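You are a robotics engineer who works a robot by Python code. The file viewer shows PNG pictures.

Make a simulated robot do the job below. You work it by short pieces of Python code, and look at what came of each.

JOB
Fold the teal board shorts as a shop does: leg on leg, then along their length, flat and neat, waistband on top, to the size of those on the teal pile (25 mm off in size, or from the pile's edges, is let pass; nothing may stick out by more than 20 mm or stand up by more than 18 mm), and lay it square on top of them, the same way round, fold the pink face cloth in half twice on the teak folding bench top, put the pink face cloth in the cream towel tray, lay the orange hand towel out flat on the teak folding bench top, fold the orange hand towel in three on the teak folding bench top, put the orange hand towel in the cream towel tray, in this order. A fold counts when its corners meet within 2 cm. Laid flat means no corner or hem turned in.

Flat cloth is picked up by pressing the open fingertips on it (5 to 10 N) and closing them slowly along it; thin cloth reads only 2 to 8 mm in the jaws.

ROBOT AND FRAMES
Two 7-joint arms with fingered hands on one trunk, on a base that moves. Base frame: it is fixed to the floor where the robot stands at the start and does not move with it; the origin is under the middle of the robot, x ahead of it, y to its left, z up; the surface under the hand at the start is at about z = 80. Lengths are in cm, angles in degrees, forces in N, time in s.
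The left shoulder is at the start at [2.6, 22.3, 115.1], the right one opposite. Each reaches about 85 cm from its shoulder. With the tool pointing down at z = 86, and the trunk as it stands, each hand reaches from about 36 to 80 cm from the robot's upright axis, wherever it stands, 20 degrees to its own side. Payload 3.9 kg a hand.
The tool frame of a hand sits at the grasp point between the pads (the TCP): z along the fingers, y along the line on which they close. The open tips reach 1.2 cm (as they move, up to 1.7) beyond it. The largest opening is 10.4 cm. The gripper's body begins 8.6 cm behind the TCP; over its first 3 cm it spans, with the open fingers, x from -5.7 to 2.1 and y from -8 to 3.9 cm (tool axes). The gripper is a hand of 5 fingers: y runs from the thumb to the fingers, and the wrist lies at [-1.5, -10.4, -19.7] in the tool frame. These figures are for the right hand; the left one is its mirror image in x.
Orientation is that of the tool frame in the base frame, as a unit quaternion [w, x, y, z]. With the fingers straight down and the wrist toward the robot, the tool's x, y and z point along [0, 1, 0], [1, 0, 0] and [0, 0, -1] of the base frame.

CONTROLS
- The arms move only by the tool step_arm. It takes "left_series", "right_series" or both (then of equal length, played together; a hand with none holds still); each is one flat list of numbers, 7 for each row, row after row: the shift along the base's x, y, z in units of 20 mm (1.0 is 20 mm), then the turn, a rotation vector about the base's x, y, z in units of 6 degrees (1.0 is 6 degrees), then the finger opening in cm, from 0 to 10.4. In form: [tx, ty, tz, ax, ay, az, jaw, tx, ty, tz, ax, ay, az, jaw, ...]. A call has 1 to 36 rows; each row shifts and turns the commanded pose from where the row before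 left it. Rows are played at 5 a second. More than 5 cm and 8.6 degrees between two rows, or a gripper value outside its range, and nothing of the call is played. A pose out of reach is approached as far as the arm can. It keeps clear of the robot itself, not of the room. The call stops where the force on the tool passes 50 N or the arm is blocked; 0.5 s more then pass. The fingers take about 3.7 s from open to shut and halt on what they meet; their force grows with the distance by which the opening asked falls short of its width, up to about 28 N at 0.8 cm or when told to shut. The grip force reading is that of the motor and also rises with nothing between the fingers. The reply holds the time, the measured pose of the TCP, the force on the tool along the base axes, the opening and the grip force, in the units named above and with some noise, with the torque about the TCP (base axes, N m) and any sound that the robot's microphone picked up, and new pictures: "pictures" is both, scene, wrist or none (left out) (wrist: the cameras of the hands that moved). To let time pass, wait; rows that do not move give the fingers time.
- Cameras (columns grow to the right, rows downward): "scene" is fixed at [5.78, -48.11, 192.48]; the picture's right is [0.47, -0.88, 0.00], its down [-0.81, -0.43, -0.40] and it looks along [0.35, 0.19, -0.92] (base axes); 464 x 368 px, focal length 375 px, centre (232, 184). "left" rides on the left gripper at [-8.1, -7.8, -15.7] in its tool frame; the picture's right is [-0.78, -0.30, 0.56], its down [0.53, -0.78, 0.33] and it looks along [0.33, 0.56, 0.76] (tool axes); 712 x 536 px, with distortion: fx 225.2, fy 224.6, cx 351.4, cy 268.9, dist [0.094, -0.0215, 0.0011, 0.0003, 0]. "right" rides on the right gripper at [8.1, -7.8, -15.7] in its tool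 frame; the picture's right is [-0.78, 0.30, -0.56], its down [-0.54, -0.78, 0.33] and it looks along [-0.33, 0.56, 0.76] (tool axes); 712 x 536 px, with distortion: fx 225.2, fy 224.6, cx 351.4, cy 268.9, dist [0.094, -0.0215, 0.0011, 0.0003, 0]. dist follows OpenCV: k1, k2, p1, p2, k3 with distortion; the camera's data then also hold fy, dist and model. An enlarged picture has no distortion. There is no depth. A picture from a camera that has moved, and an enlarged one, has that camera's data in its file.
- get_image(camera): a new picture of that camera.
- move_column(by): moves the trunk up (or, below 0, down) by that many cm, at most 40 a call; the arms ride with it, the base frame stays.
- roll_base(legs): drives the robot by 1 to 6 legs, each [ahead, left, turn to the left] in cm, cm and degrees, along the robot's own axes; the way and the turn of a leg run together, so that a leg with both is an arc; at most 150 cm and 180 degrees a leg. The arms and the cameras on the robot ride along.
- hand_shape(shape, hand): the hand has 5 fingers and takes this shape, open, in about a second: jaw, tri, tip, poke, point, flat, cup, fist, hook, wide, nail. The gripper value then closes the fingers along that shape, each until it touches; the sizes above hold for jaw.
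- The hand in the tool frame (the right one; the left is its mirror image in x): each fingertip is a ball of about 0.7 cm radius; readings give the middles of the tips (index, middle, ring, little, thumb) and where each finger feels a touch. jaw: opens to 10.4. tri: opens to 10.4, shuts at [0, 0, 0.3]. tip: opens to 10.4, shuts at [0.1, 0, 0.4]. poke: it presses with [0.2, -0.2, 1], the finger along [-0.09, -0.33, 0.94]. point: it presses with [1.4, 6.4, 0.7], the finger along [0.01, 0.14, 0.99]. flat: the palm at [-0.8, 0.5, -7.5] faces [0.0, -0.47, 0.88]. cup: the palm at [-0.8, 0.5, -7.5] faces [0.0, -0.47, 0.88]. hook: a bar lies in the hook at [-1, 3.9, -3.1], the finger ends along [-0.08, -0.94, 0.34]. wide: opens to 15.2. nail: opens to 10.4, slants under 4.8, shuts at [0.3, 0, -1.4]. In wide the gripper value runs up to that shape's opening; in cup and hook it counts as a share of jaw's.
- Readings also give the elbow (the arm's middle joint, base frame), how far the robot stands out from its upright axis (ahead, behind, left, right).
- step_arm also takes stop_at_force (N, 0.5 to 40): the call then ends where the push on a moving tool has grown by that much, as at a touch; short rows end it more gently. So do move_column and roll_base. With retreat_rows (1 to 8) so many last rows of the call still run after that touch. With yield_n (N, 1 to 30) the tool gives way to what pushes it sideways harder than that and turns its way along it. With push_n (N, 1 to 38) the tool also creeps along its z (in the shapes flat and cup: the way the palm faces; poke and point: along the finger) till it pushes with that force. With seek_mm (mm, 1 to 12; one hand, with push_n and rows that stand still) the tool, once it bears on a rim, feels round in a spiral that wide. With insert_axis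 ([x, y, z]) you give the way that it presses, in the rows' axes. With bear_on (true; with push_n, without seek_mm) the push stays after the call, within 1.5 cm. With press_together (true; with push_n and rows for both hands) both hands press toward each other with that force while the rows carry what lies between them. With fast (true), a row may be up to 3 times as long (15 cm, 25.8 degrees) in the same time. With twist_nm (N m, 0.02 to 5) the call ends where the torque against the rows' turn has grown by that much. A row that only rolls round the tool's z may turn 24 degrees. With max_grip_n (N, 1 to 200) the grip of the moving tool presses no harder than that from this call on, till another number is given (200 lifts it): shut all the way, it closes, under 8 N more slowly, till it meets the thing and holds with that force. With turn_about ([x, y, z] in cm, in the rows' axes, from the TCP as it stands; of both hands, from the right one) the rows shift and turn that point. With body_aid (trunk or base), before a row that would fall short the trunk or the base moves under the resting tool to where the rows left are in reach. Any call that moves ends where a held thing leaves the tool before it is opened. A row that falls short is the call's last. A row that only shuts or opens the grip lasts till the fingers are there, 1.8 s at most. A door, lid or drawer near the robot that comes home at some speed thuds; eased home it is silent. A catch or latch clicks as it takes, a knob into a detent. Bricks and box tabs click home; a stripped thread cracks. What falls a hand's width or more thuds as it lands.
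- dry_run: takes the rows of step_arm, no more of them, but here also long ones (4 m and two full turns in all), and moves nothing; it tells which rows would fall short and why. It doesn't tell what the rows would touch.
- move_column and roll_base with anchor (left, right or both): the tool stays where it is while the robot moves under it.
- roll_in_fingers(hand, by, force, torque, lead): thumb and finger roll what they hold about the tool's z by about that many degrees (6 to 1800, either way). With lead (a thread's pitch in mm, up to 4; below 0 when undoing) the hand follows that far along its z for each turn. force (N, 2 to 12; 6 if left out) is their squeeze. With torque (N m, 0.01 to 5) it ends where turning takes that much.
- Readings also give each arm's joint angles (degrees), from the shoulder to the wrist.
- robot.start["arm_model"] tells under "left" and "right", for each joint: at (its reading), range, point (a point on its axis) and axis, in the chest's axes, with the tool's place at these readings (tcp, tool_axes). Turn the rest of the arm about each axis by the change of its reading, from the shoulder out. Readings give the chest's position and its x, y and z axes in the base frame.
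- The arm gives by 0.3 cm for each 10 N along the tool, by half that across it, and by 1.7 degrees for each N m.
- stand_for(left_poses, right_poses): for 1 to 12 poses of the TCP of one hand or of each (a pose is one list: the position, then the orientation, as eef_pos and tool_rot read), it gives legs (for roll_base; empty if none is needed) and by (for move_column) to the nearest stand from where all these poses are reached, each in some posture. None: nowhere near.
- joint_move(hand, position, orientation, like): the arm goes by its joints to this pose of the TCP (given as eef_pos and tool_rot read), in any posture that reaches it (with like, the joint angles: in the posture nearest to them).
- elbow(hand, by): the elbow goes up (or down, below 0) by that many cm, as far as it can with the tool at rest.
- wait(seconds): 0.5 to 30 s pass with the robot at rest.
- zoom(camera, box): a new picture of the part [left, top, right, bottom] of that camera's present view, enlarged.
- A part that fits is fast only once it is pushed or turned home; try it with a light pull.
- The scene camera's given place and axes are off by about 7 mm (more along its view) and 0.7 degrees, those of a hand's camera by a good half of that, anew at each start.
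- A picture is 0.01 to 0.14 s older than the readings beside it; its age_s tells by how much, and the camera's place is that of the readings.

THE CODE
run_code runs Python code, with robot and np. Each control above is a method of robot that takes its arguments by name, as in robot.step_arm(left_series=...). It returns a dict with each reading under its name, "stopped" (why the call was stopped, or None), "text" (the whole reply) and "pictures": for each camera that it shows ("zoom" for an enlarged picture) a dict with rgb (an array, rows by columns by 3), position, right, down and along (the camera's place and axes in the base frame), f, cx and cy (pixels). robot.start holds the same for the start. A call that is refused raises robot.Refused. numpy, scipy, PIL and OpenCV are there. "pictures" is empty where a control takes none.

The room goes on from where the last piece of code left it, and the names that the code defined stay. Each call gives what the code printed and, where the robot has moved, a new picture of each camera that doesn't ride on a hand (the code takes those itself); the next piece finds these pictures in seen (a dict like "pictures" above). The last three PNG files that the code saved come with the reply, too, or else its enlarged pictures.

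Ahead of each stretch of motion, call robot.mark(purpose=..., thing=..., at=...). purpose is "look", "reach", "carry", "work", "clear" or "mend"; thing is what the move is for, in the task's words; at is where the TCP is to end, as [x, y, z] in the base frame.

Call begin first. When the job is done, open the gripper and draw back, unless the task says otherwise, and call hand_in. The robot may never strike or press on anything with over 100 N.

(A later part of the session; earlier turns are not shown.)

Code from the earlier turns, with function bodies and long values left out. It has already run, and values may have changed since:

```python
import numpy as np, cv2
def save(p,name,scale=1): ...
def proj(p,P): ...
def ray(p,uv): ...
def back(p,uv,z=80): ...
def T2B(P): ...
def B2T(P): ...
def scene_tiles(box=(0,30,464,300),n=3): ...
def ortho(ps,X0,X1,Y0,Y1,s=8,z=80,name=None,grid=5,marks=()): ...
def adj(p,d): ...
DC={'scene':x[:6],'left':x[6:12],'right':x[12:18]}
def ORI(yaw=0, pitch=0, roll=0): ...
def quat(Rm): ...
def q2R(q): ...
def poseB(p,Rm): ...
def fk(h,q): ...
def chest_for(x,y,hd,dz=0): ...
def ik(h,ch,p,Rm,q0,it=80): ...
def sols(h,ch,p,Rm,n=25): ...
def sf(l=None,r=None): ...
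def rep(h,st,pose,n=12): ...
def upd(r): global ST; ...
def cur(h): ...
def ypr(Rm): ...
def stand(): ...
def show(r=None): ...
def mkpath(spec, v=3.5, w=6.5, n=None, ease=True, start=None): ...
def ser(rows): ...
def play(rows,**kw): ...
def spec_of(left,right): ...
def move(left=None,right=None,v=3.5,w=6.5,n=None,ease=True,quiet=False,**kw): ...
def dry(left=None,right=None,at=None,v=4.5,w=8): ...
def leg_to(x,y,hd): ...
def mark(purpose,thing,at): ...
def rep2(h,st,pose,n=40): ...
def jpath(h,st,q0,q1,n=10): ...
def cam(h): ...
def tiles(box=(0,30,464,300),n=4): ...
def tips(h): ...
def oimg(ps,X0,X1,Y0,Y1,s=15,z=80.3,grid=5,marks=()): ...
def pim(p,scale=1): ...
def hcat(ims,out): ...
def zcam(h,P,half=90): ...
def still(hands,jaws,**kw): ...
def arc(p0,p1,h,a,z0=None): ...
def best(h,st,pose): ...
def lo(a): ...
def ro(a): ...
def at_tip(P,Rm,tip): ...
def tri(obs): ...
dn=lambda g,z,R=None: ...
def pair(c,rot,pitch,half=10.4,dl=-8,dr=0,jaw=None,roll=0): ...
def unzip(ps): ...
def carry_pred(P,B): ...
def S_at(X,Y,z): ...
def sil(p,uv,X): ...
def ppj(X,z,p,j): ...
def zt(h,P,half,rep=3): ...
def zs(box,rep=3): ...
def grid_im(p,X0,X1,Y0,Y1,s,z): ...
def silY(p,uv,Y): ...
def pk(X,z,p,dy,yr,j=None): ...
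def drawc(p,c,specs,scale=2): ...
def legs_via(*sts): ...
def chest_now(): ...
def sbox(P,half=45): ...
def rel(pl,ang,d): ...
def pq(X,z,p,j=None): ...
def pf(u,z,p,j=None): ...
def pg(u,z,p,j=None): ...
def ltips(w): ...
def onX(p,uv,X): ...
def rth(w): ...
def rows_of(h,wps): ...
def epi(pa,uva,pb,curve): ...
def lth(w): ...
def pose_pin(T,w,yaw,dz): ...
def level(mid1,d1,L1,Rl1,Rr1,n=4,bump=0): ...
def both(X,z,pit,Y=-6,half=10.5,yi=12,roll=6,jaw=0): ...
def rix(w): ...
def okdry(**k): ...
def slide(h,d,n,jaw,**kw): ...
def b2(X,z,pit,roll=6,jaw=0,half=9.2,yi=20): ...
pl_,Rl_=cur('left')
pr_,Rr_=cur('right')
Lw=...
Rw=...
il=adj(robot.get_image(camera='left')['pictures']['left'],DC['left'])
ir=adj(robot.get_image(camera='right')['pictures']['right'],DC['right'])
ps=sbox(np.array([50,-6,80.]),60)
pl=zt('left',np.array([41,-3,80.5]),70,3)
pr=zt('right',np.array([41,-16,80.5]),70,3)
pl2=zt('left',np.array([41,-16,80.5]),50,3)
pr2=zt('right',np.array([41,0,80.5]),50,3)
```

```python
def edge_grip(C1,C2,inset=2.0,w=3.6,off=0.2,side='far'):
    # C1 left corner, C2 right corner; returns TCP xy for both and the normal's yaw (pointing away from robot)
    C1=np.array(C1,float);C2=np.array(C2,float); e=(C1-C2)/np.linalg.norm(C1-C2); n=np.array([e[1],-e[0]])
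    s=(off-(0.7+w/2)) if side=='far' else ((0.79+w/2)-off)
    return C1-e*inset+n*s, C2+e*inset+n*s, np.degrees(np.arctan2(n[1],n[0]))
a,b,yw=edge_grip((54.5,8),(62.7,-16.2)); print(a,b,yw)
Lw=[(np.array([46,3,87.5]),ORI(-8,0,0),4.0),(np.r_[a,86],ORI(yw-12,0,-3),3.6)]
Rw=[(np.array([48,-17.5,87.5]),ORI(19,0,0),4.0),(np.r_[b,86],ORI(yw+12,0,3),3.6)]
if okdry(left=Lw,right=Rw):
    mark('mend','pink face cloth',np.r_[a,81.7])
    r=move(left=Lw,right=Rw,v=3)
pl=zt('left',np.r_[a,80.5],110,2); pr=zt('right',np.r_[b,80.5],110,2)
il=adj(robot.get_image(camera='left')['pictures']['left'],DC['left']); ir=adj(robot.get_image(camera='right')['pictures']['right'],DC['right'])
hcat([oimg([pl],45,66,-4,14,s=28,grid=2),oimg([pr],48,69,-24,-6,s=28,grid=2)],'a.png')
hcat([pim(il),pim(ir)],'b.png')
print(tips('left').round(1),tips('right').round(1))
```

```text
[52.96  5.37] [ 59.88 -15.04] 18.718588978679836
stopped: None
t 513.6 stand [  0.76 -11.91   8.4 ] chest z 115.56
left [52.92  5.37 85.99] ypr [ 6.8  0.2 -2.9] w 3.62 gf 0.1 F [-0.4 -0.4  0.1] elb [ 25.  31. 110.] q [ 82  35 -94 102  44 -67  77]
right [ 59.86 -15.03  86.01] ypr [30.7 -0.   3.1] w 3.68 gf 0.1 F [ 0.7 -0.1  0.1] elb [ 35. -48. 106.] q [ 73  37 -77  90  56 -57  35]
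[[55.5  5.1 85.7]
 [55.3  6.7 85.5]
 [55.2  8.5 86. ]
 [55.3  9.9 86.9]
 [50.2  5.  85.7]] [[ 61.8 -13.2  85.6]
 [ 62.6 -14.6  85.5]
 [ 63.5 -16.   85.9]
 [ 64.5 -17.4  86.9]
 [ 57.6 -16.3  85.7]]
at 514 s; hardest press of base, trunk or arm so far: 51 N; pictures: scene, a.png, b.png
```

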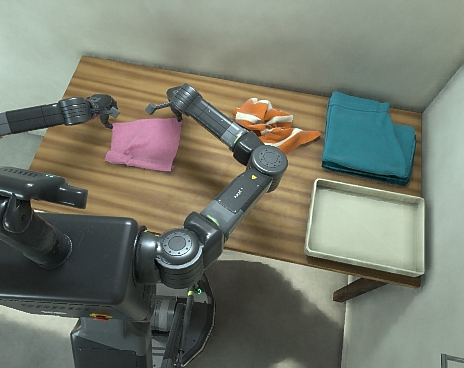

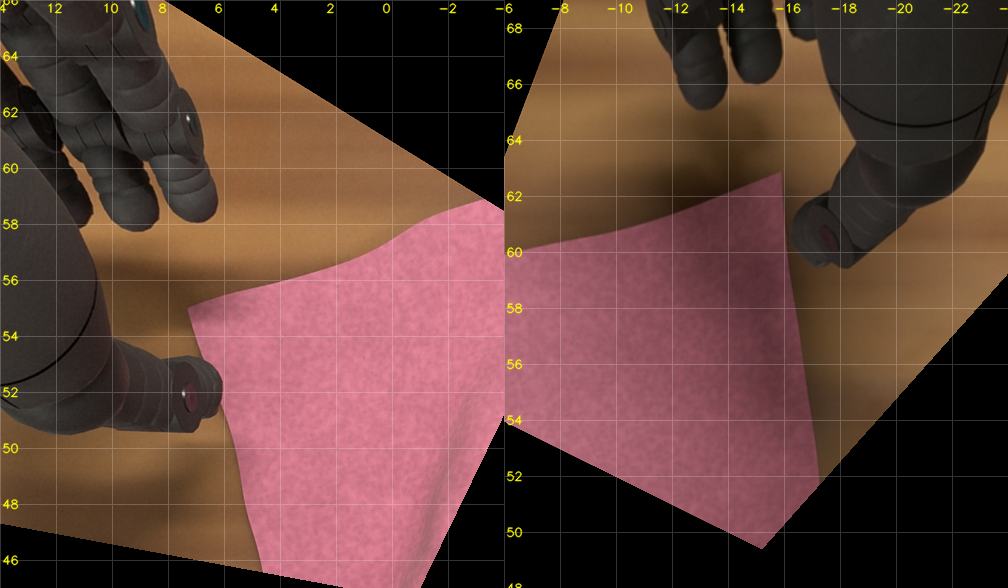

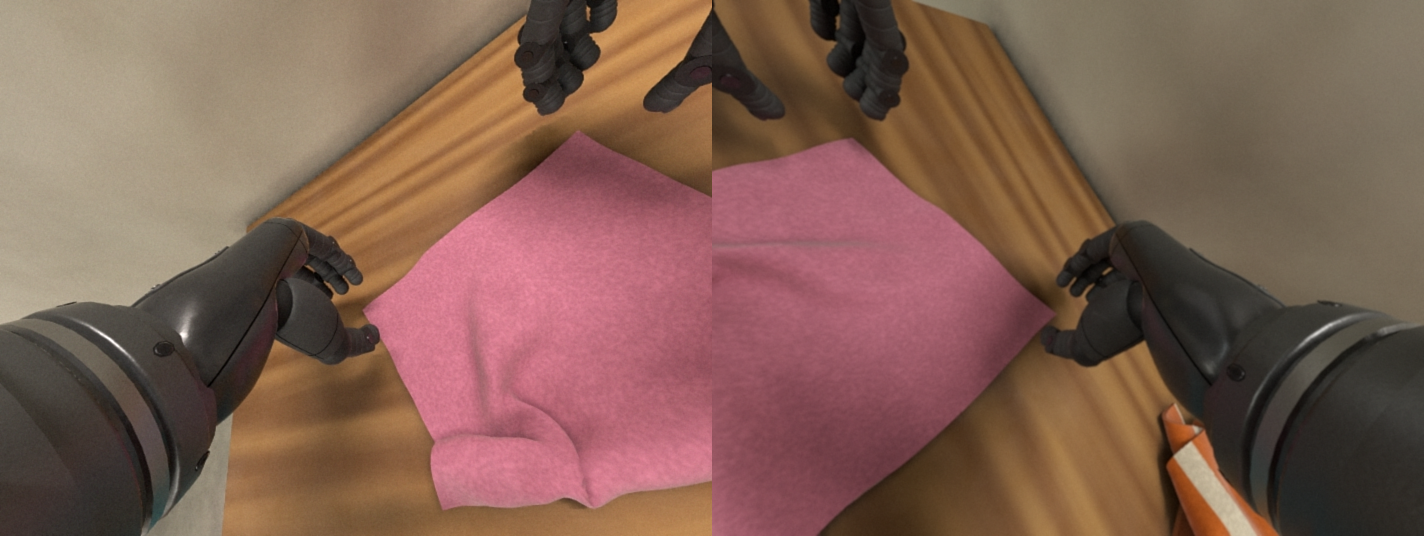

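```python
Lw=[(np.array([53.45,4.2,81.7]),ORI(7,0,-6),3.6)]
Rw=[(np.array([59.7,-13.9,81.7]),ORI(23,0,6),3.6)]
if okdry(left=Lw,right=Rw):
    r=move(left=Lw,right=Rw,v=2)
    r=still(['left','right'],[3.6]*3,push_n=6); show(r)
    print(tips('left').round(1),tips('right').round(1))
    r=still(['left','right'],list(np.linspace(3.6,0,8))+[0],push_n=6,max_grip_n=12); show(r)
pl=zt('left',cur('left')[0],90,2); pr=zt('right',cur('right')[0],90,2)
hcat([pim(pl),pim(pr)],'a.png')
il=robot.get_image(camera='left')['pictures']['left']; ir=robot.get_image(camera='right')['pictures']['right']
hcat([pim(il),pim(ir)],'b.png')
```

```text
stopped: None
t 515.3 stand [  0.76 -11.91   8.4 ] chest z 115.56
left [53.48  4.22 81.74] ypr [ 6.8 -0.3 -6.1] w 3.62 gf 0.0 F [-0.5 -0.7  0.1] elb [ 25.  31. 107.] q [ 77  33 -94  97  40 -62  78]
right [ 59.72 -13.86  81.66] ypr [23.  -0.1  6. ] w 3.68 gf 0.1 F [ 0.5 -0.1  0.1] elb [ 35. -46. 104.] q [ 68  34 -77  87  48 -55  46]
stopped: None
t 516.3 stand [  0.76 -11.91   8.4 ] chest z 115.58
left [53.46  4.12 81.31] ypr [ 6.7 -0.3 -6.1] w 3.62 gf 0.1 F [-0.7  0.1  4.7] elb [ 25.  30. 107.] q [ 76  33 -94  97  40 -61  78]
right [ 59.75 -13.86  81.45] ypr [23.  -0.1  6. ] w 3.71 gf 0.0 F [ 0.  -0.6  6.1] elb [ 35. -46. 103.] q [ 67  34 -77  87  48 -55  46]
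[[56.   3.8 81.1]
 [55.8  5.4 80.8]
 [55.8  7.2 81.1]
 [55.8  8.7 82. ]
 [51.   3.8 81. ]] [[ 61.9 -12.3  81.1]
 [ 62.5 -13.8  80.9]
 [ 63.2 -15.3  81.2]
 [ 64.  -16.8  82.2]
 [ 57.2 -14.9  81.2]]
stopped: None
t 520.8 stand [  0.76 -11.9    8.4 ] chest z 115.57
left [53.61  4.11 81.1 ] ypr [ 6.7  0.  -6.2] w 1.02 gf 12.4 F [ 1.3 -0.3  5.4] elb [ 25.  30. 107.] q [ 76  33 -94  96  39 -61  78]
right [ 59.82 -13.74  81.29] ypr [23.   0.4  6. ] w 1.18 gf 12.0 F [1.8 0.5 7.1] elb [ 35. -46. 103.] q [ 67  34 -77  87  47 -54  46]
at 521 s; hardest press of base, trunk or arm so far: 51 N; pictures: scene, a.png, b.png
```

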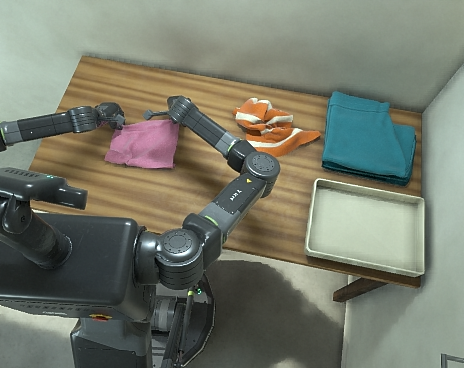

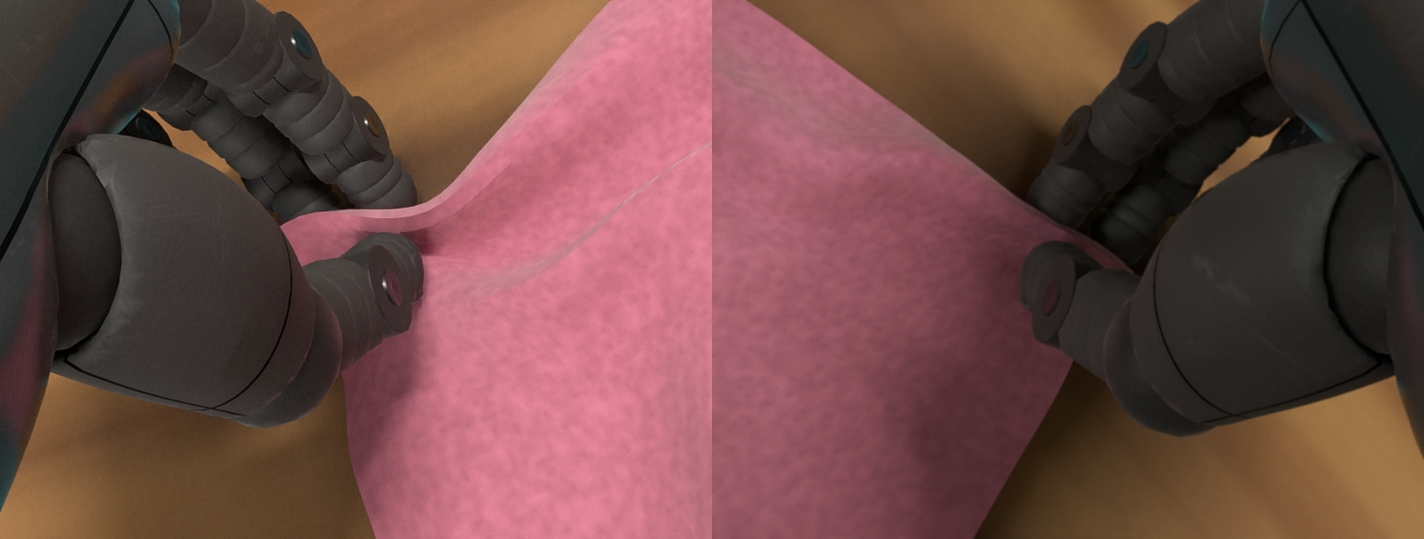

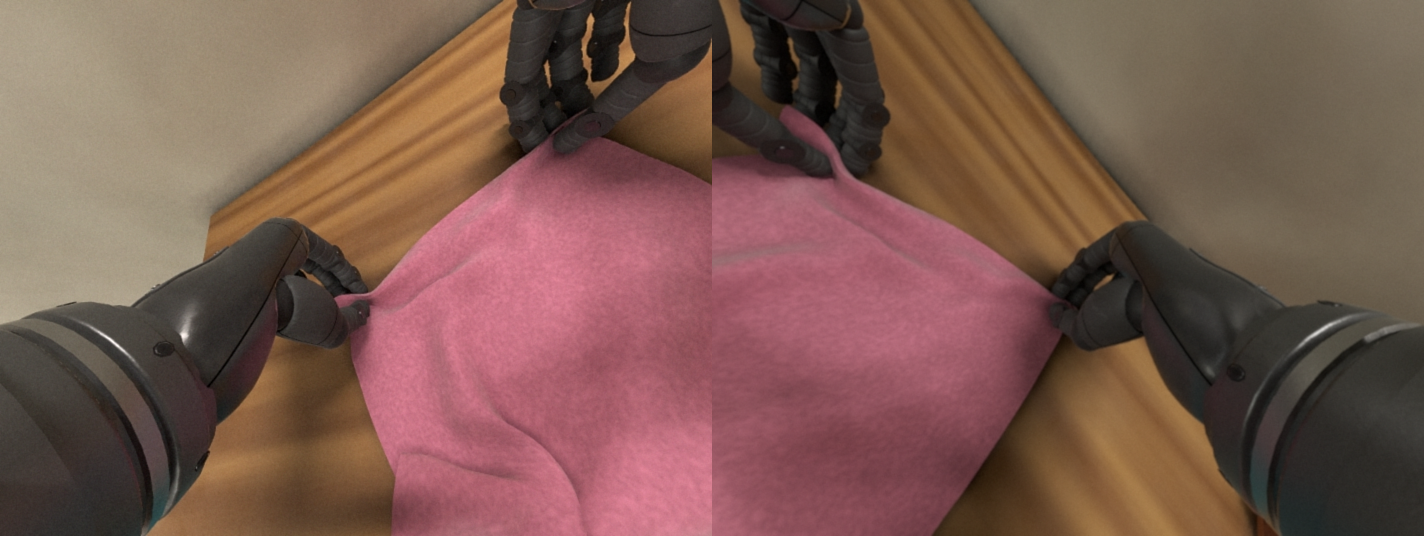

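```python
def hold2(X,Y,z,pit,yaw=0,half=9.7,yi=10,roll=6,jaw=0):
    e=np.array([-np.sin(np.radians(yaw)),np.cos(np.radians(yaw)),0]); c=np.array([X,Y,z],float)
    return ((c+e*half,ORI(yaw-yi,pit,-roll),jaw),(c-e*half,ORI(yaw+yi,pit,roll),jaw))
W=[hold2(56.3,-5,85,2,17,9.6,9),hold2(52,-6,97,20,9,9.8,12),hold2(49,-7,107,36,0,9.9,14)]
Lw=[w[0] for w in W]; Rw=[w[1] for w in W]
W2=[hold2(50,-7,103.5,34,0,9.9,14),hold2(59,-7,93.5,26,0,9.9,13),hold2(68.5,-7,82.3,20,0,9.9,12)]
ok=okdry(left=Lw+[w[0] for w in W2],right=Rw+[w[1] for w in W2]); print(ok)
if ok:
    mark('mend','pink face cloth',Lw[-1][0])
    r=move(left=Lw,right=Rw,v=2.8,max_grip_n=16)
    ps=sbox(np.array([49,-7,92.]),70)
    il=robot.get_image(camera='left')['pictures']['left']; ir=robot.get_image(camera='right')['pictures']['right']
    hcat([pim(il),pim(ir)],'b.png'); hcat([pim(ps,2)],'a.png')
```

```text
True
stopped: None
t 523.9 stand [  0.76 -11.91   8.4 ] chest z 115.52
left [ 48.9    2.84 106.66] ypr [-13.9  35.7  -5.8] w 0.35 gf 7.3 F [-0.3 -2.1 -0.3] elb [ 18.  38. 114.] q [ 89  53 -82 131  26 -54  76]
right [ 48.84 -16.97 106.52] ypr [14.1 35.4  5.8] w 0.48 gf 6.6 F [ 0.8  1.7 -0.3] elb [ 31. -54. 108.] q [ 72  50 -64 141  19 -83  76]
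at 524 s; hardest press of base, trunk or arm so far: 51 N; pictures: scene, b.png, a.png
```

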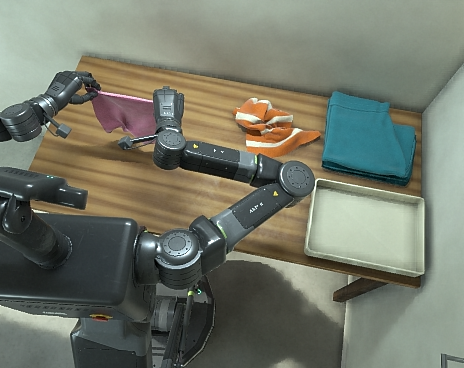

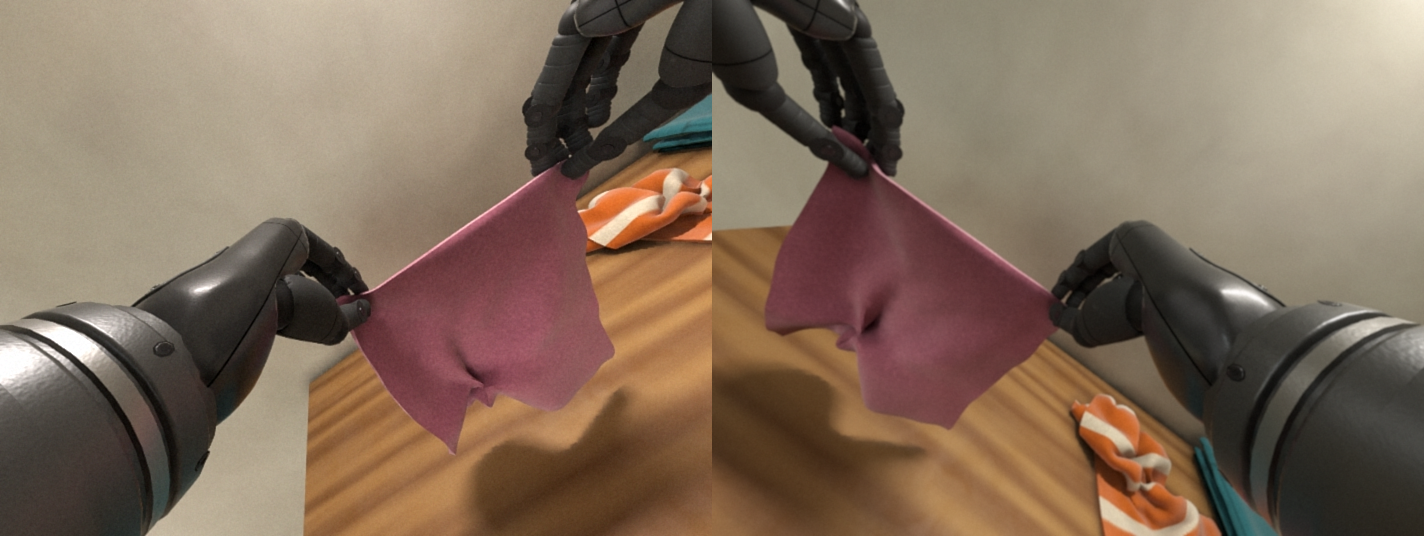

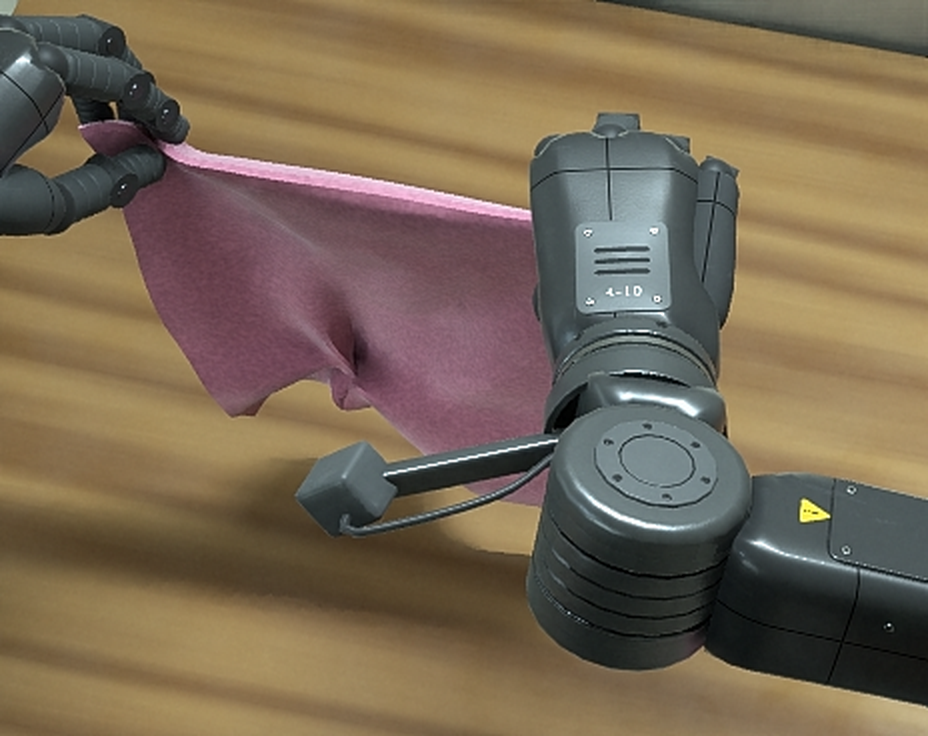

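```python
pl=adj(robot.zoom(camera='left',box=[400,280,640,460])['pictures']['zoom'],DC['left']); pr=adj(robot.zoom(camera='right',box=[40,260,280,440])['pictures']['zoom'],DC['right'])
hcat([pim(pl),pim(pr)],'a.png')
ps=sbox(np.array([49,-4,87.]),40)
hcat([pim(ps,2)],'b.png')
print(pl['rgb'].shape)
```

```text
(539, 712, 3)
at 528 s; hardest press of base, trunk or arm so far: 51 N; pictures: a.png, b.png
```

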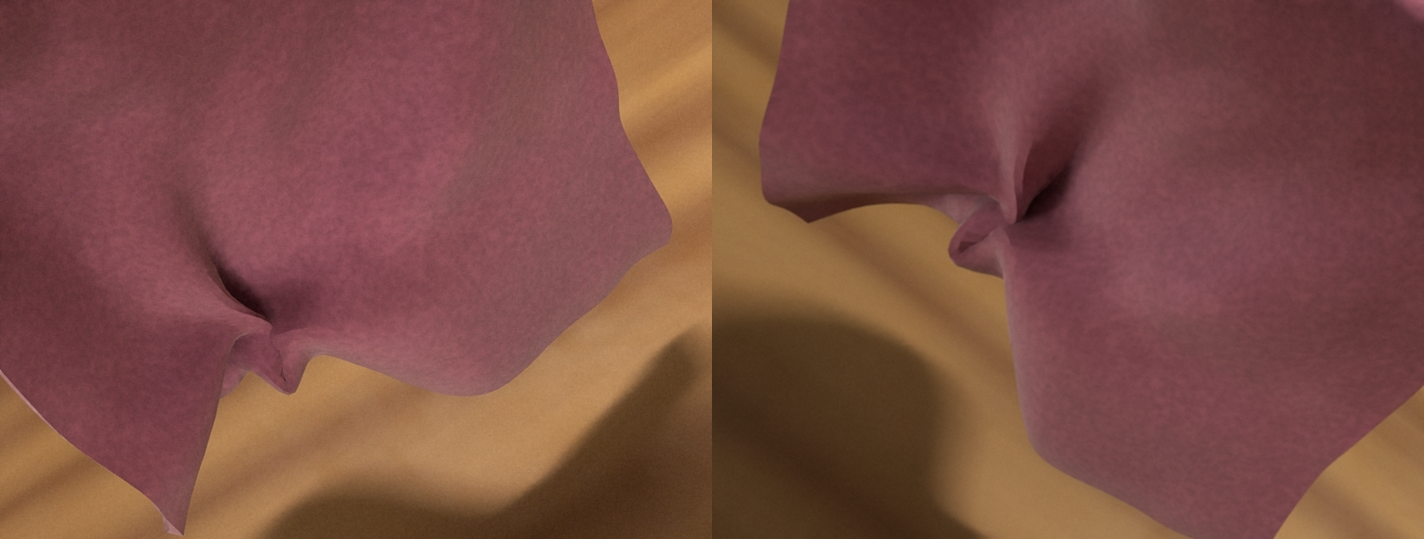

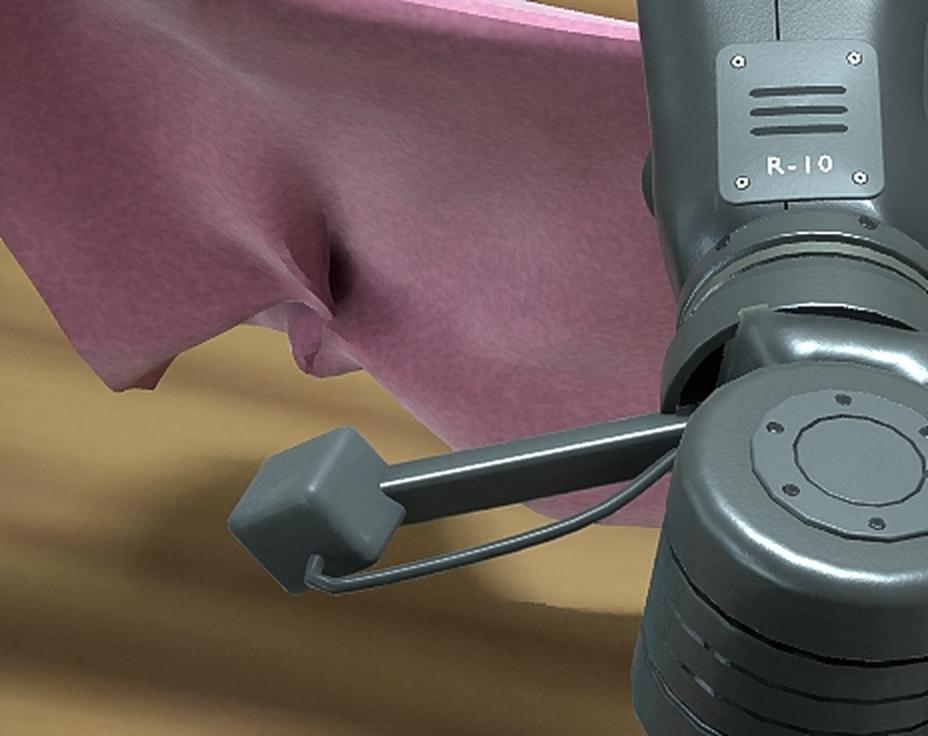

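```python
W=[hold2(60,-7,106.5,34,0,9.9,14),hold2(67,-7,104.5,30,0,9.9,13),hold2(66.5,-7,101,26,0,9.9,13),hold2(56,-7,90.5,10,0,9.9,13),hold2(48.5,-7,84,-3,0,9.8,13),hold2(45.0,-7,82.0,-6,0,9.8,13)]
Lw=[w[0] for w in W]; Rw=[w[1] for w in W]
ok=okdry(left=Lw,right=Rw); print(ok)
if ok:
    mark('mend','pink face cloth',Lw[-1][0])
    r=move(left=Lw,right=Rw,v=2.6)
    ps=sbox(np.array([56,-7,80.]),55)
    il=adj(robot.get_image(camera='left')['pictures']['left'],DC['left']); ir=adj(robot.get_image(camera='right')['pictures']['right'],DC['right'])
    hcat([pim(il),pim(ir)],'b.png'); hcat([pim(ps,2)],'a.png')
```

```text
True
stopped: None
t 532.4 stand [  0.76 -11.91   8.4 ] chest z 115.55
left [44.99  2.83 82.01] ypr [-12.8  -5.8  -6.2] w 0.26 gf 7.4 F [-0.2 -1.7  1. ] elb [ 23.  34. 111.] q [  84   40 -103  110   51  -54   66]
right [ 45.09 -16.82  82.09] ypr [12.9 -5.6  6.2] w 0.13 gf 10.8 F [1.9 1.7 2.5] elb [ 31. -52. 102.] q [ 59  44 -76 120  37 -76  72]
at 532 s; hardest press of base, trunk or arm so far: 51 N; pictures: scene, b.png, a.png
```

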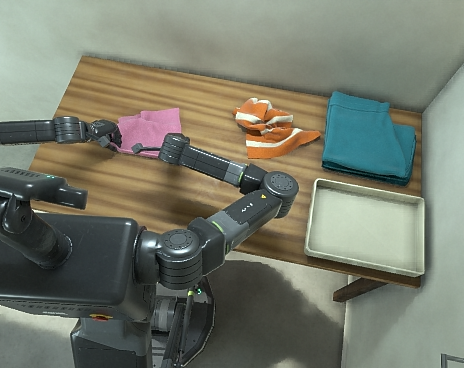

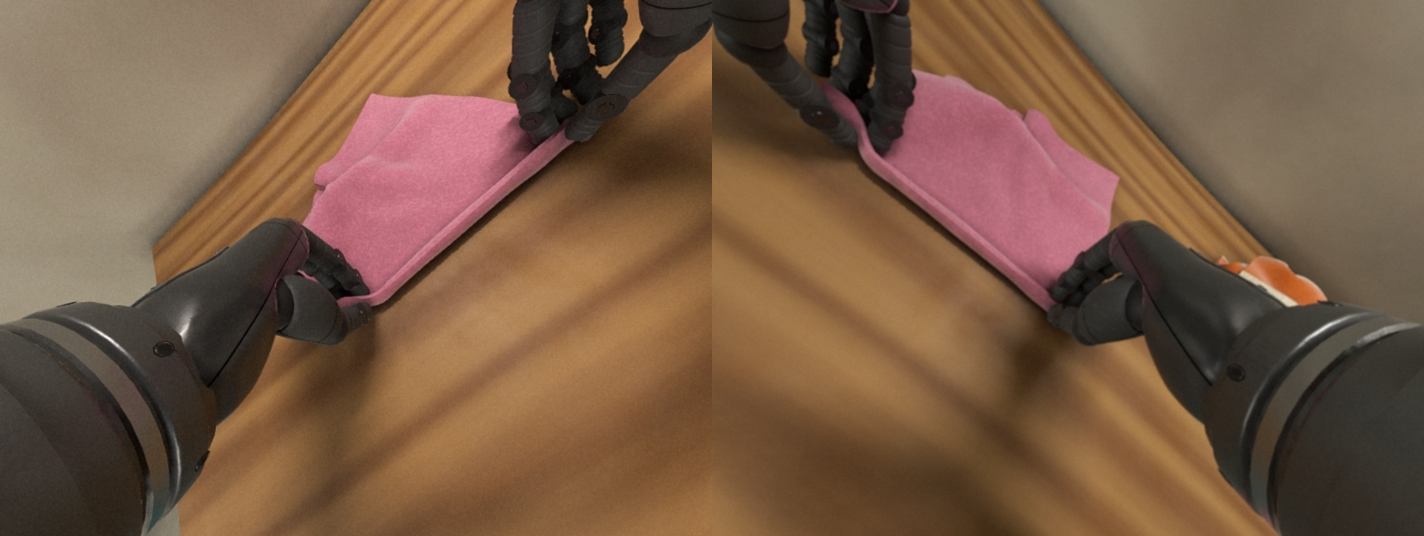

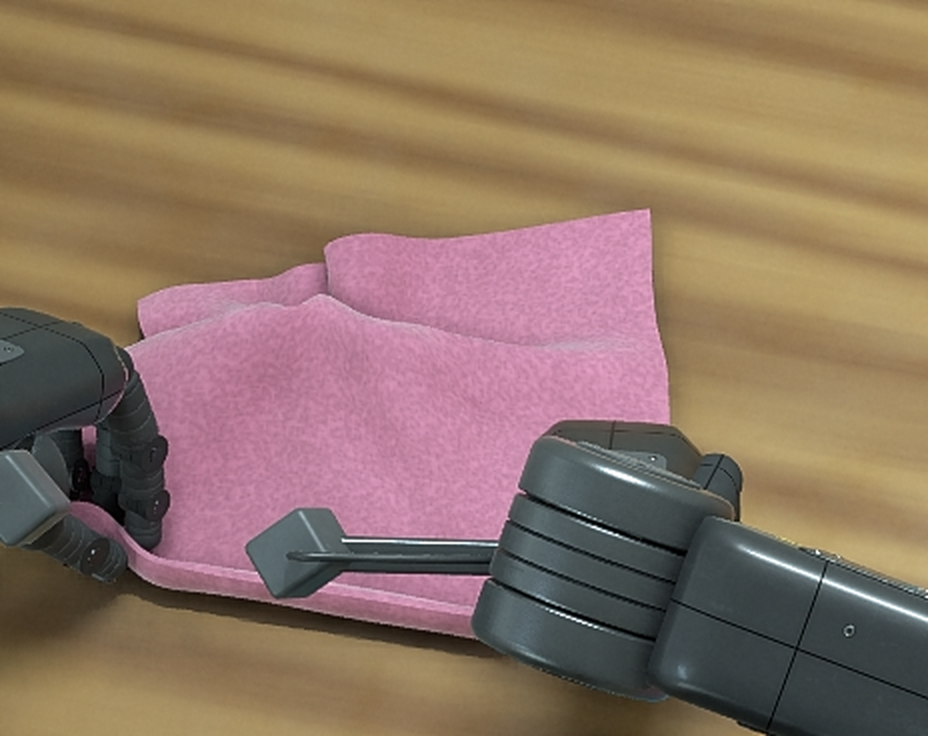

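```python
W=[hold2(44.6,-7,82.2,-5,0,9.8,13,jaw=1.6),hold2(43.6,-7,82.8,-3,0,9.8,13,jaw=3.4),hold2(44,-7,87,0,0,10.2,13,jaw=3.6),hold2(63,-7,88,8,0,11.5,12,jaw=3.6)]
Lw=[w[0] for w in W]; Rw=[w[1] for w in W]
ok=okdry(left=Lw,right=Rw); print(ok)
if ok:
    mark('mend','pink face cloth',Lw[-1][0])
    r=move(left=Lw[:2],right=Rw[:2],n=6,ease=False)
    r=move(left=Lw[2:],right=Rw[2:],v=3)
    ps=sbox(np.array([56,-7,80.]),55)
    pl=zt('left',np.array([61,-3,80.5]),120,2); pr=zt('right',np.array([61,-8,80.5]),120,2)
    hcat([pim(pl),pim(pr)],'b.png'); hcat([pim(ps,2)],'a.png')
    il=adj(robot.get_image(camera='left')['pictures']['left'],DC['left']); ir=adj(robot.get_image(camera='right')['pictures']['right'],DC['right'])
    hcat([oimg([ps],38,72,-24,10,s=18),oimg([il],38,72,-24,10,s=18),oimg([ir],38,72,-24,10,s=18)],'c.png')
```

```text
True
stopped: None
t 534.1 stand [  0.76 -11.91   8.4 ] chest z 115.55
left [43.65  2.78 82.8 ] ypr [-12.9  -3.1  -6. ] w 3.46 gf 0.1 F [-0.1 -0.2  0.2] elb [ 22.  35. 111.] q [  83   42 -102  115   45  -55   69]
right [ 43.52 -16.87  82.7 ] ypr [13.2 -3.3  5.8] w 3.39 gf 0.2 F [1.2 0.1 0.3] elb [ 30. -52. 102.] q [ 59  45 -77 124  33 -78  76]
stopped: None
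t 536.8 stand [  0.75 -11.9    8.4 ] chest z 115.56
left [63.01  4.53 87.99] ypr [-12.1   8.3  -5.9] w 3.62 gf 0.0 F [-0.5 -0.3 -0.2] elb [ 27.  29. 113.] q [  88   29 -100   79   61  -37   47]
right [ 63.02 -18.45  88.07] ypr [12.   8.   6.1] w 3.55 gf 0.0 F [ 1.  -0.3  0.1] elb [ 34. -50. 105.] q [ 69  40 -72  94  39 -60  57]
at 537 s; hardest press of base, trunk or arm so far: 51 N; pictures: scene, b.png, a.png, c.png
```

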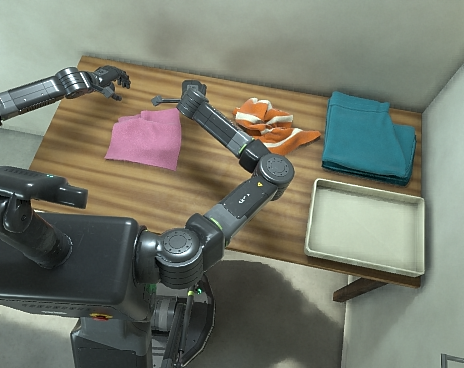

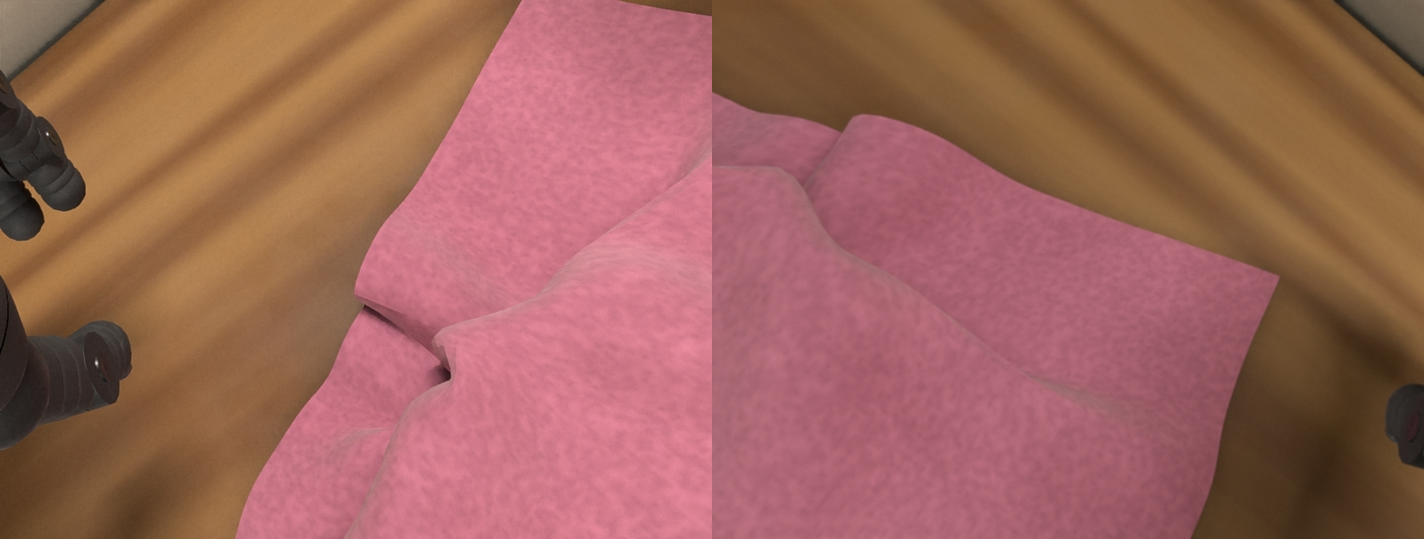

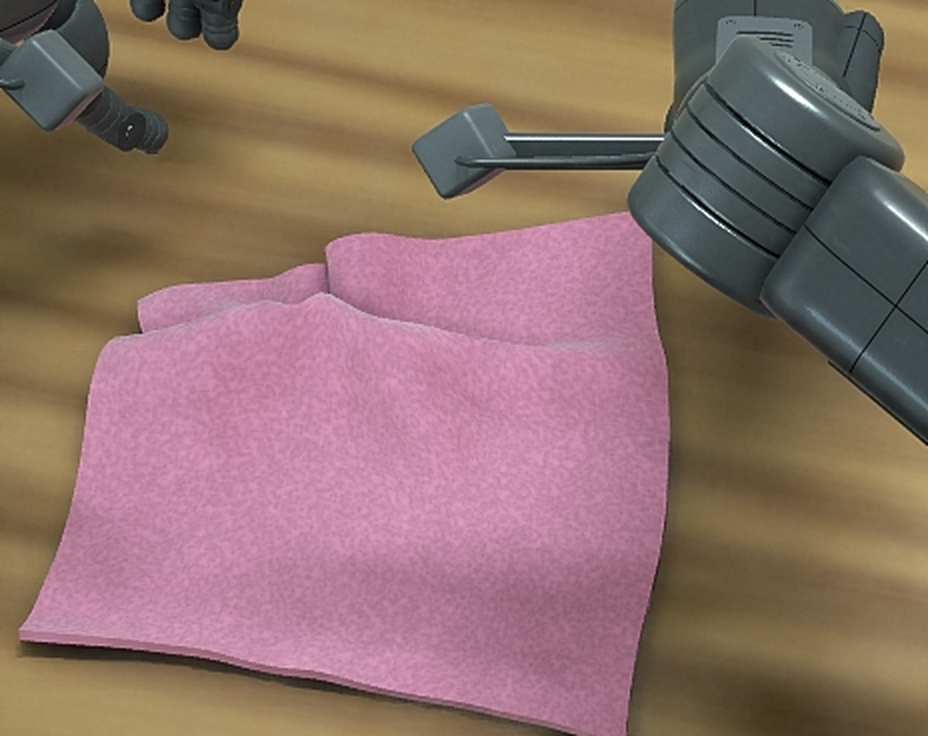

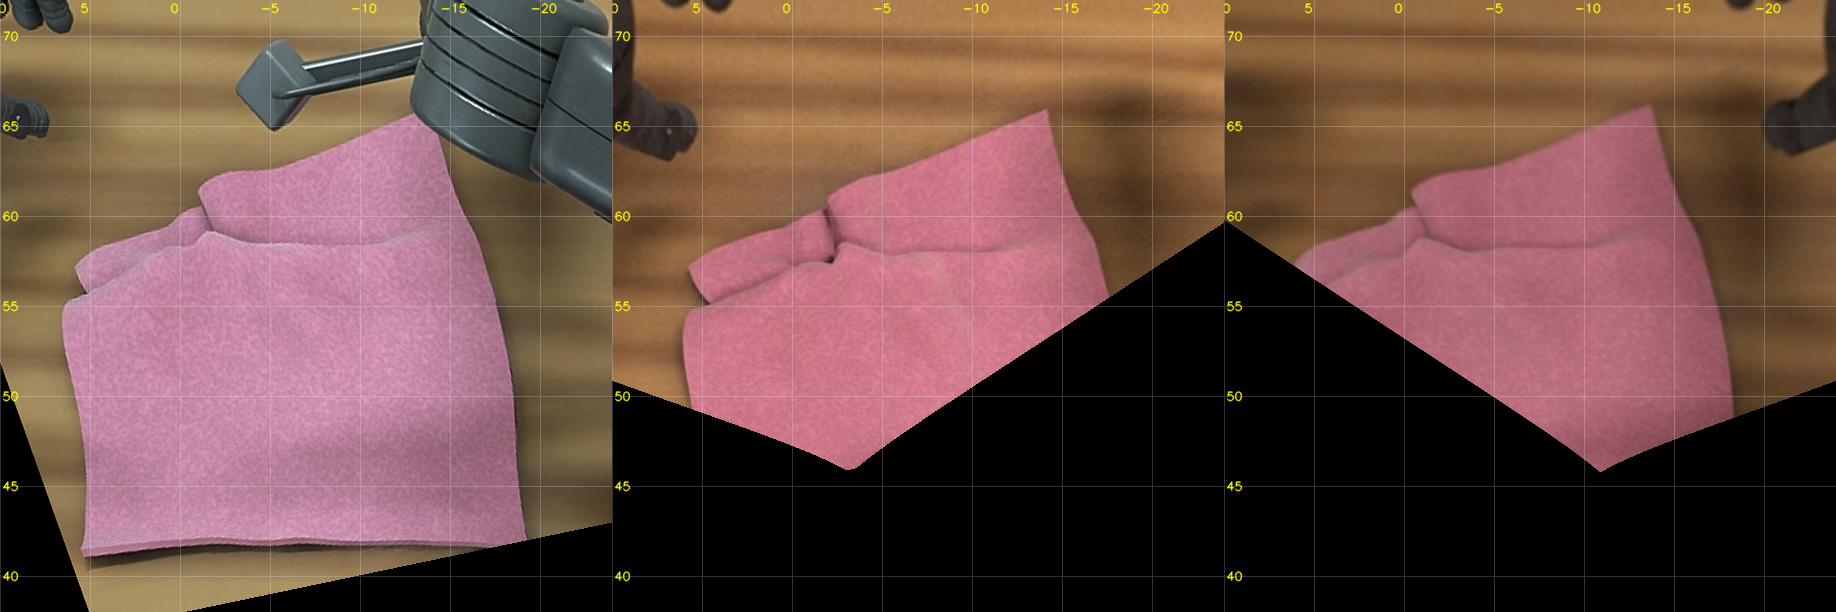

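```python
Lw=[(np.array([62,15,88]),ORI(-62,35,0),3.6)]
if okdry(left=Lw):
    mark('mend','pink face cloth',Lw[-1][0])
    r=move(left=Lw,v=3.5,w=8)
p1=zt('left',np.array([56,4,81]),70,3); p2=zt('left',np.array([56,0,81]),140,2)
hcat([pim(p1),pim(p2)],'a.png')
```

```text
stopped: None
t 539.7 stand [  0.76 -11.91   8.4 ] chest z 115.56
left [61.9  15.01 87.95] ypr [-61.7  35.1  -0.2] w 3.62 gf 0.0 F [-0.3 -0.1 -0.1] elb [ 24.  29. 103.] q [ 65  31 -56  41 134 -65 -89]
right [ 63.05 -18.4   88.  ] ypr [11.9  7.9  6. ] w 3.55 gf 0.1 F [ 1.  -0.2 -0.1] elb [ 34. -50. 105.] q [ 69  40 -72  94  39 -60  57]
at 540 s; hardest press of base, trunk or arm so far: 51 N; pictures: scene, a.png
```

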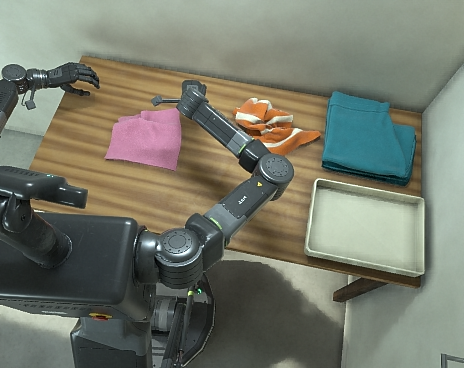

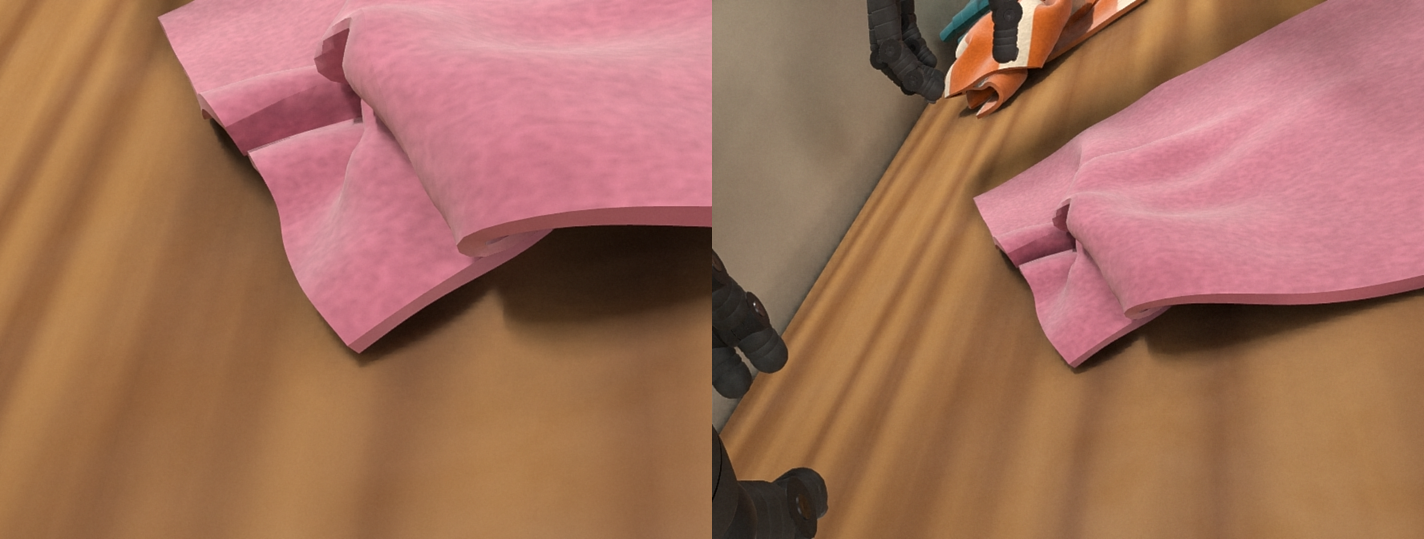

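```python
RL=ORI(-62,22,0); Pth=np.array([56.5,4.3,81.3])
pL=at_tip(Pth,RL,lth(6.0)); print(pL)
RR=ORI(72,0,3); pR=np.array([45.3,-5.2,81.7])
Lw=[(pL+[1,3,4],RL,6.0),(pL+[0,0,1.8],RL,6.0),(pL+[0,0,0.3],RL,6.0)]
Rw=[(np.array([50,-11,87.5]),ORI(52,3,4),7.5),(pR+[0,0,2],RR,9),(pR,RR,9)]
if okdry(left=Lw+[(pL+[8.5,-0.5,0],RL,6)],right=Rw+[Rw[-1]]):
    mark('mend','pink face cloth',pL+[8.5,-0.5,0])
    r=move(left=Lw,right=Rw,v=3,w=7.5)
    r=still(['left'],[6]*3,push_n=7); show(r)
    r=still(['right'],[9]*3,push_n=8,bear_on=True); show(r)
    print(tips('left').round(1),tips('right').round(1))
p1=zt('left',np.array([56,2,81]),120,2); p2=zt('right',np.array([54,0,81]),120,2)
hcat([pim(p1),pim(p2)],'a.png')
```

```text
(array([58.1 ,  1.29, 82.98]), array([[ 0.88,  0.44,  0.18],
       [ 0.47, -0.82, -0.33],
       [ 0.  ,  0.37, -0.93]]))
Traceback (most recent call last):
  File "code209", line 4, in <module>
    Lw=[(pL+[1,3,4],RL,6.0),(pL+[0,0,1.8],RL,6.0),(pL+[0,0,0.3],RL,6.0)]
         ~~^~~~~~~~
TypeError: can only concatenate tuple (not "list") to tuple
at 540 s; hardest press of base, trunk or arm so far: 51 N; pictures: none, as the robot has not moved
```

```python
pL=at_tip(Pth,RL,lth(6.0))[0]
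Lw=[(pL+[1,3,4],RL,6.0),(pL+[0,0,1.8],RL,6.0),(pL+[0,0,0.3],RL,6.0)]
Rw=[(np.array([50,-11,87.5]),ORI(52,3,4),7.5),(pR+[0,0,2],RR,9),(pR,RR,9)]
if okdry(left=Lw+[(pL+[8.5,-0.5,0],RL,6)],right=Rw+[Rw[-1]]):
    mark('mend','pink face cloth',pL+[8.5,-0.5,0])
    r=move(left=Lw,right=Rw,v=3,w=7.5)
    r=still(['left','right'],[6]*1,push_n=7) if False else play({'left':np.array([[0,0,0,0,0,0,6.]]*3),'right':np.array([[0,0,0,0,0,0,9.]]*3)},push_n=7); show(r)
    print(tips('left').round(1),tips('right').round(1))
p1=zt('left',np.array([56,2,81]),120,2); p2=zt('right',np.array([54,0,81]),120,2)
hcat([pim(p1),pim(p2)],'a.png')
```

```text
stopped: None
t 542.5 stand [  0.76 -11.91   8.4 ] chest z 115.59
left [58.08  1.3  83.24] ypr [-61.9  21.9   0.1] w 5.82 gf 0.1 F [-0.6 -0.3 -0.1] elb [ 24.  29. 103.] q [ 66  31 -74  69 117 -39 -61]
right [45.28 -5.18 81.75] ypr [72.   0.3  3. ] w 8.99 gf 0.0 F [0.9 0.2 0.1] elb [ 35. -45. 104.] q [ 69  31 -84 100  68 -49   6]
stopped: None
t 543.6 stand [  0.75 -11.9    8.4 ] chest z 115.6
left [58.25  1.07 82.69] ypr [-61.9  21.8  -0. ] w 5.98 gf 0.1 F [-1.6  0.3  5.3] elb [ 24.  29. 102.] q [ 65  30 -74  67 117 -40 -62]
right [45.31 -5.16 81.42] ypr [72.   0.6  2.8] w 8.93 gf 0.0 F [ 0.7 -0.7  6.3] elb [ 35. -45. 104.] q [ 69  31 -84  99  68 -49   5]
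[[59.4 -2.4 83.6]
 [60.8 -1.5 83.7]
 [62.5 -0.7 84.1]
 [63.6  0.2 85.3]
 [56.7  3.9 81.1]] [[ 46.4   0.   81.1]
 [ 47.9  -0.5  81.1]
 [ 49.5  -1.   81.2]
 [ 51.1  -1.6  82.9]
 [ 43.6 -10.2  81. ]]
at 544 s; hardest press of base, trunk or arm so far: 51 N; pictures: scene, a.png
```

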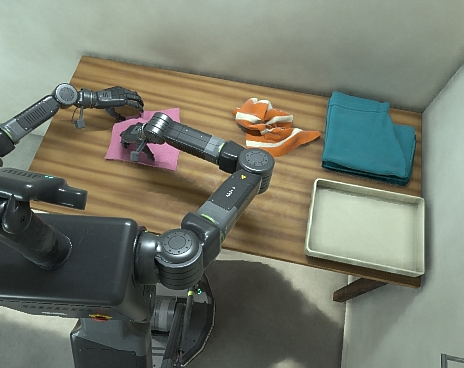

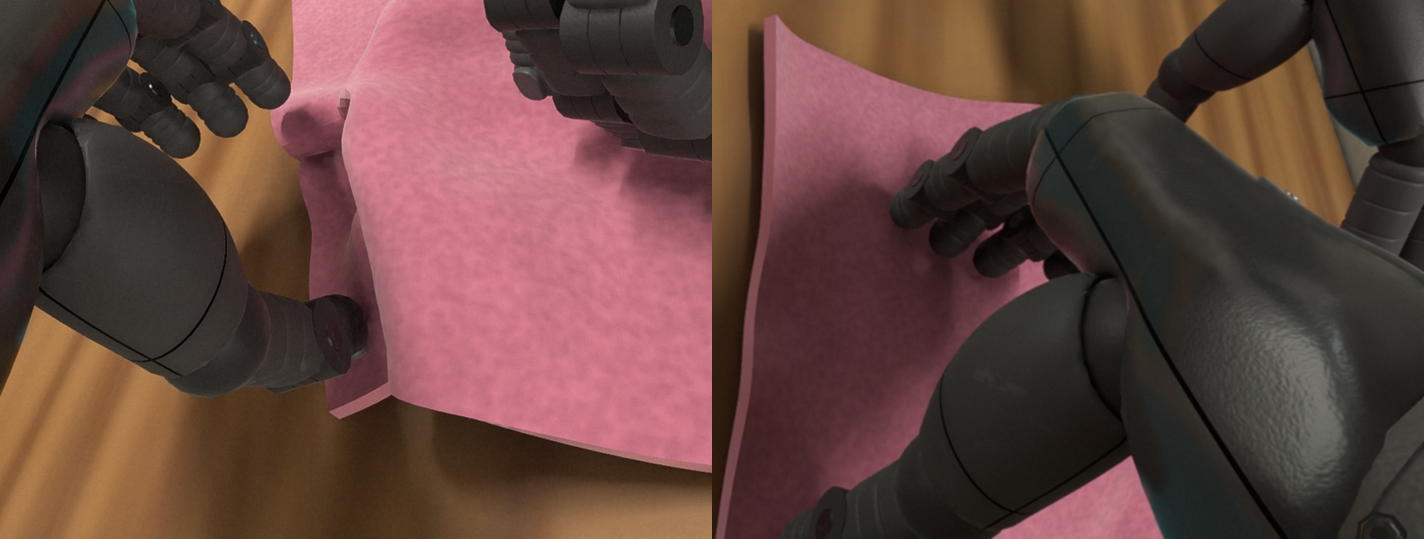

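```python
d=T2B(np.array([7.5,-0.3,0.]))/10/2
r=play({'left':np.array([[*d,0,0,0,6.]]*10+[[0,0,0,0,0,0,6.]]*2),'right':np.array([[0,0,0,0,0,0,9.]]*12)},push_n=7); show(r)
print(tips('left').round(1))
p1=zt('left',np.array([59,0,81]),140,2); ps=sbox(np.array([56,-7,80.]),50)
hcat([pim(p1),pim(ps,1.5)],'a.png')
```

```text
stopped: None
t 546.6 stand [  0.76 -11.91   8.4 ] chest z 115.59
left [65.72  0.64 82.72] ypr [-61.9  21.7  -0.1] w 5.98 gf 0.1 F [-2.2 -0.5  4.2] elb [ 29.  20. 103.] q [ 70  12 -67  32 121 -53 -78]
right [45.31 -5.16 81.47] ypr [71.8  0.7  2.8] w 8.48 gf 1.4 F [1.7 0.2 6.1] elb [ 35. -45. 104.] q [ 69  31 -84 100  68 -49   6]
[[66.9 -2.8 83.6]
 [68.3 -2.  83.8]
 [69.9 -1.2 84.1]
 [71.1 -0.2 85.3]
 [64.2  3.7 81. ]]
at 547 s; hardest press of base, trunk or arm so far: 51 N; pictures: scene, a.png
```

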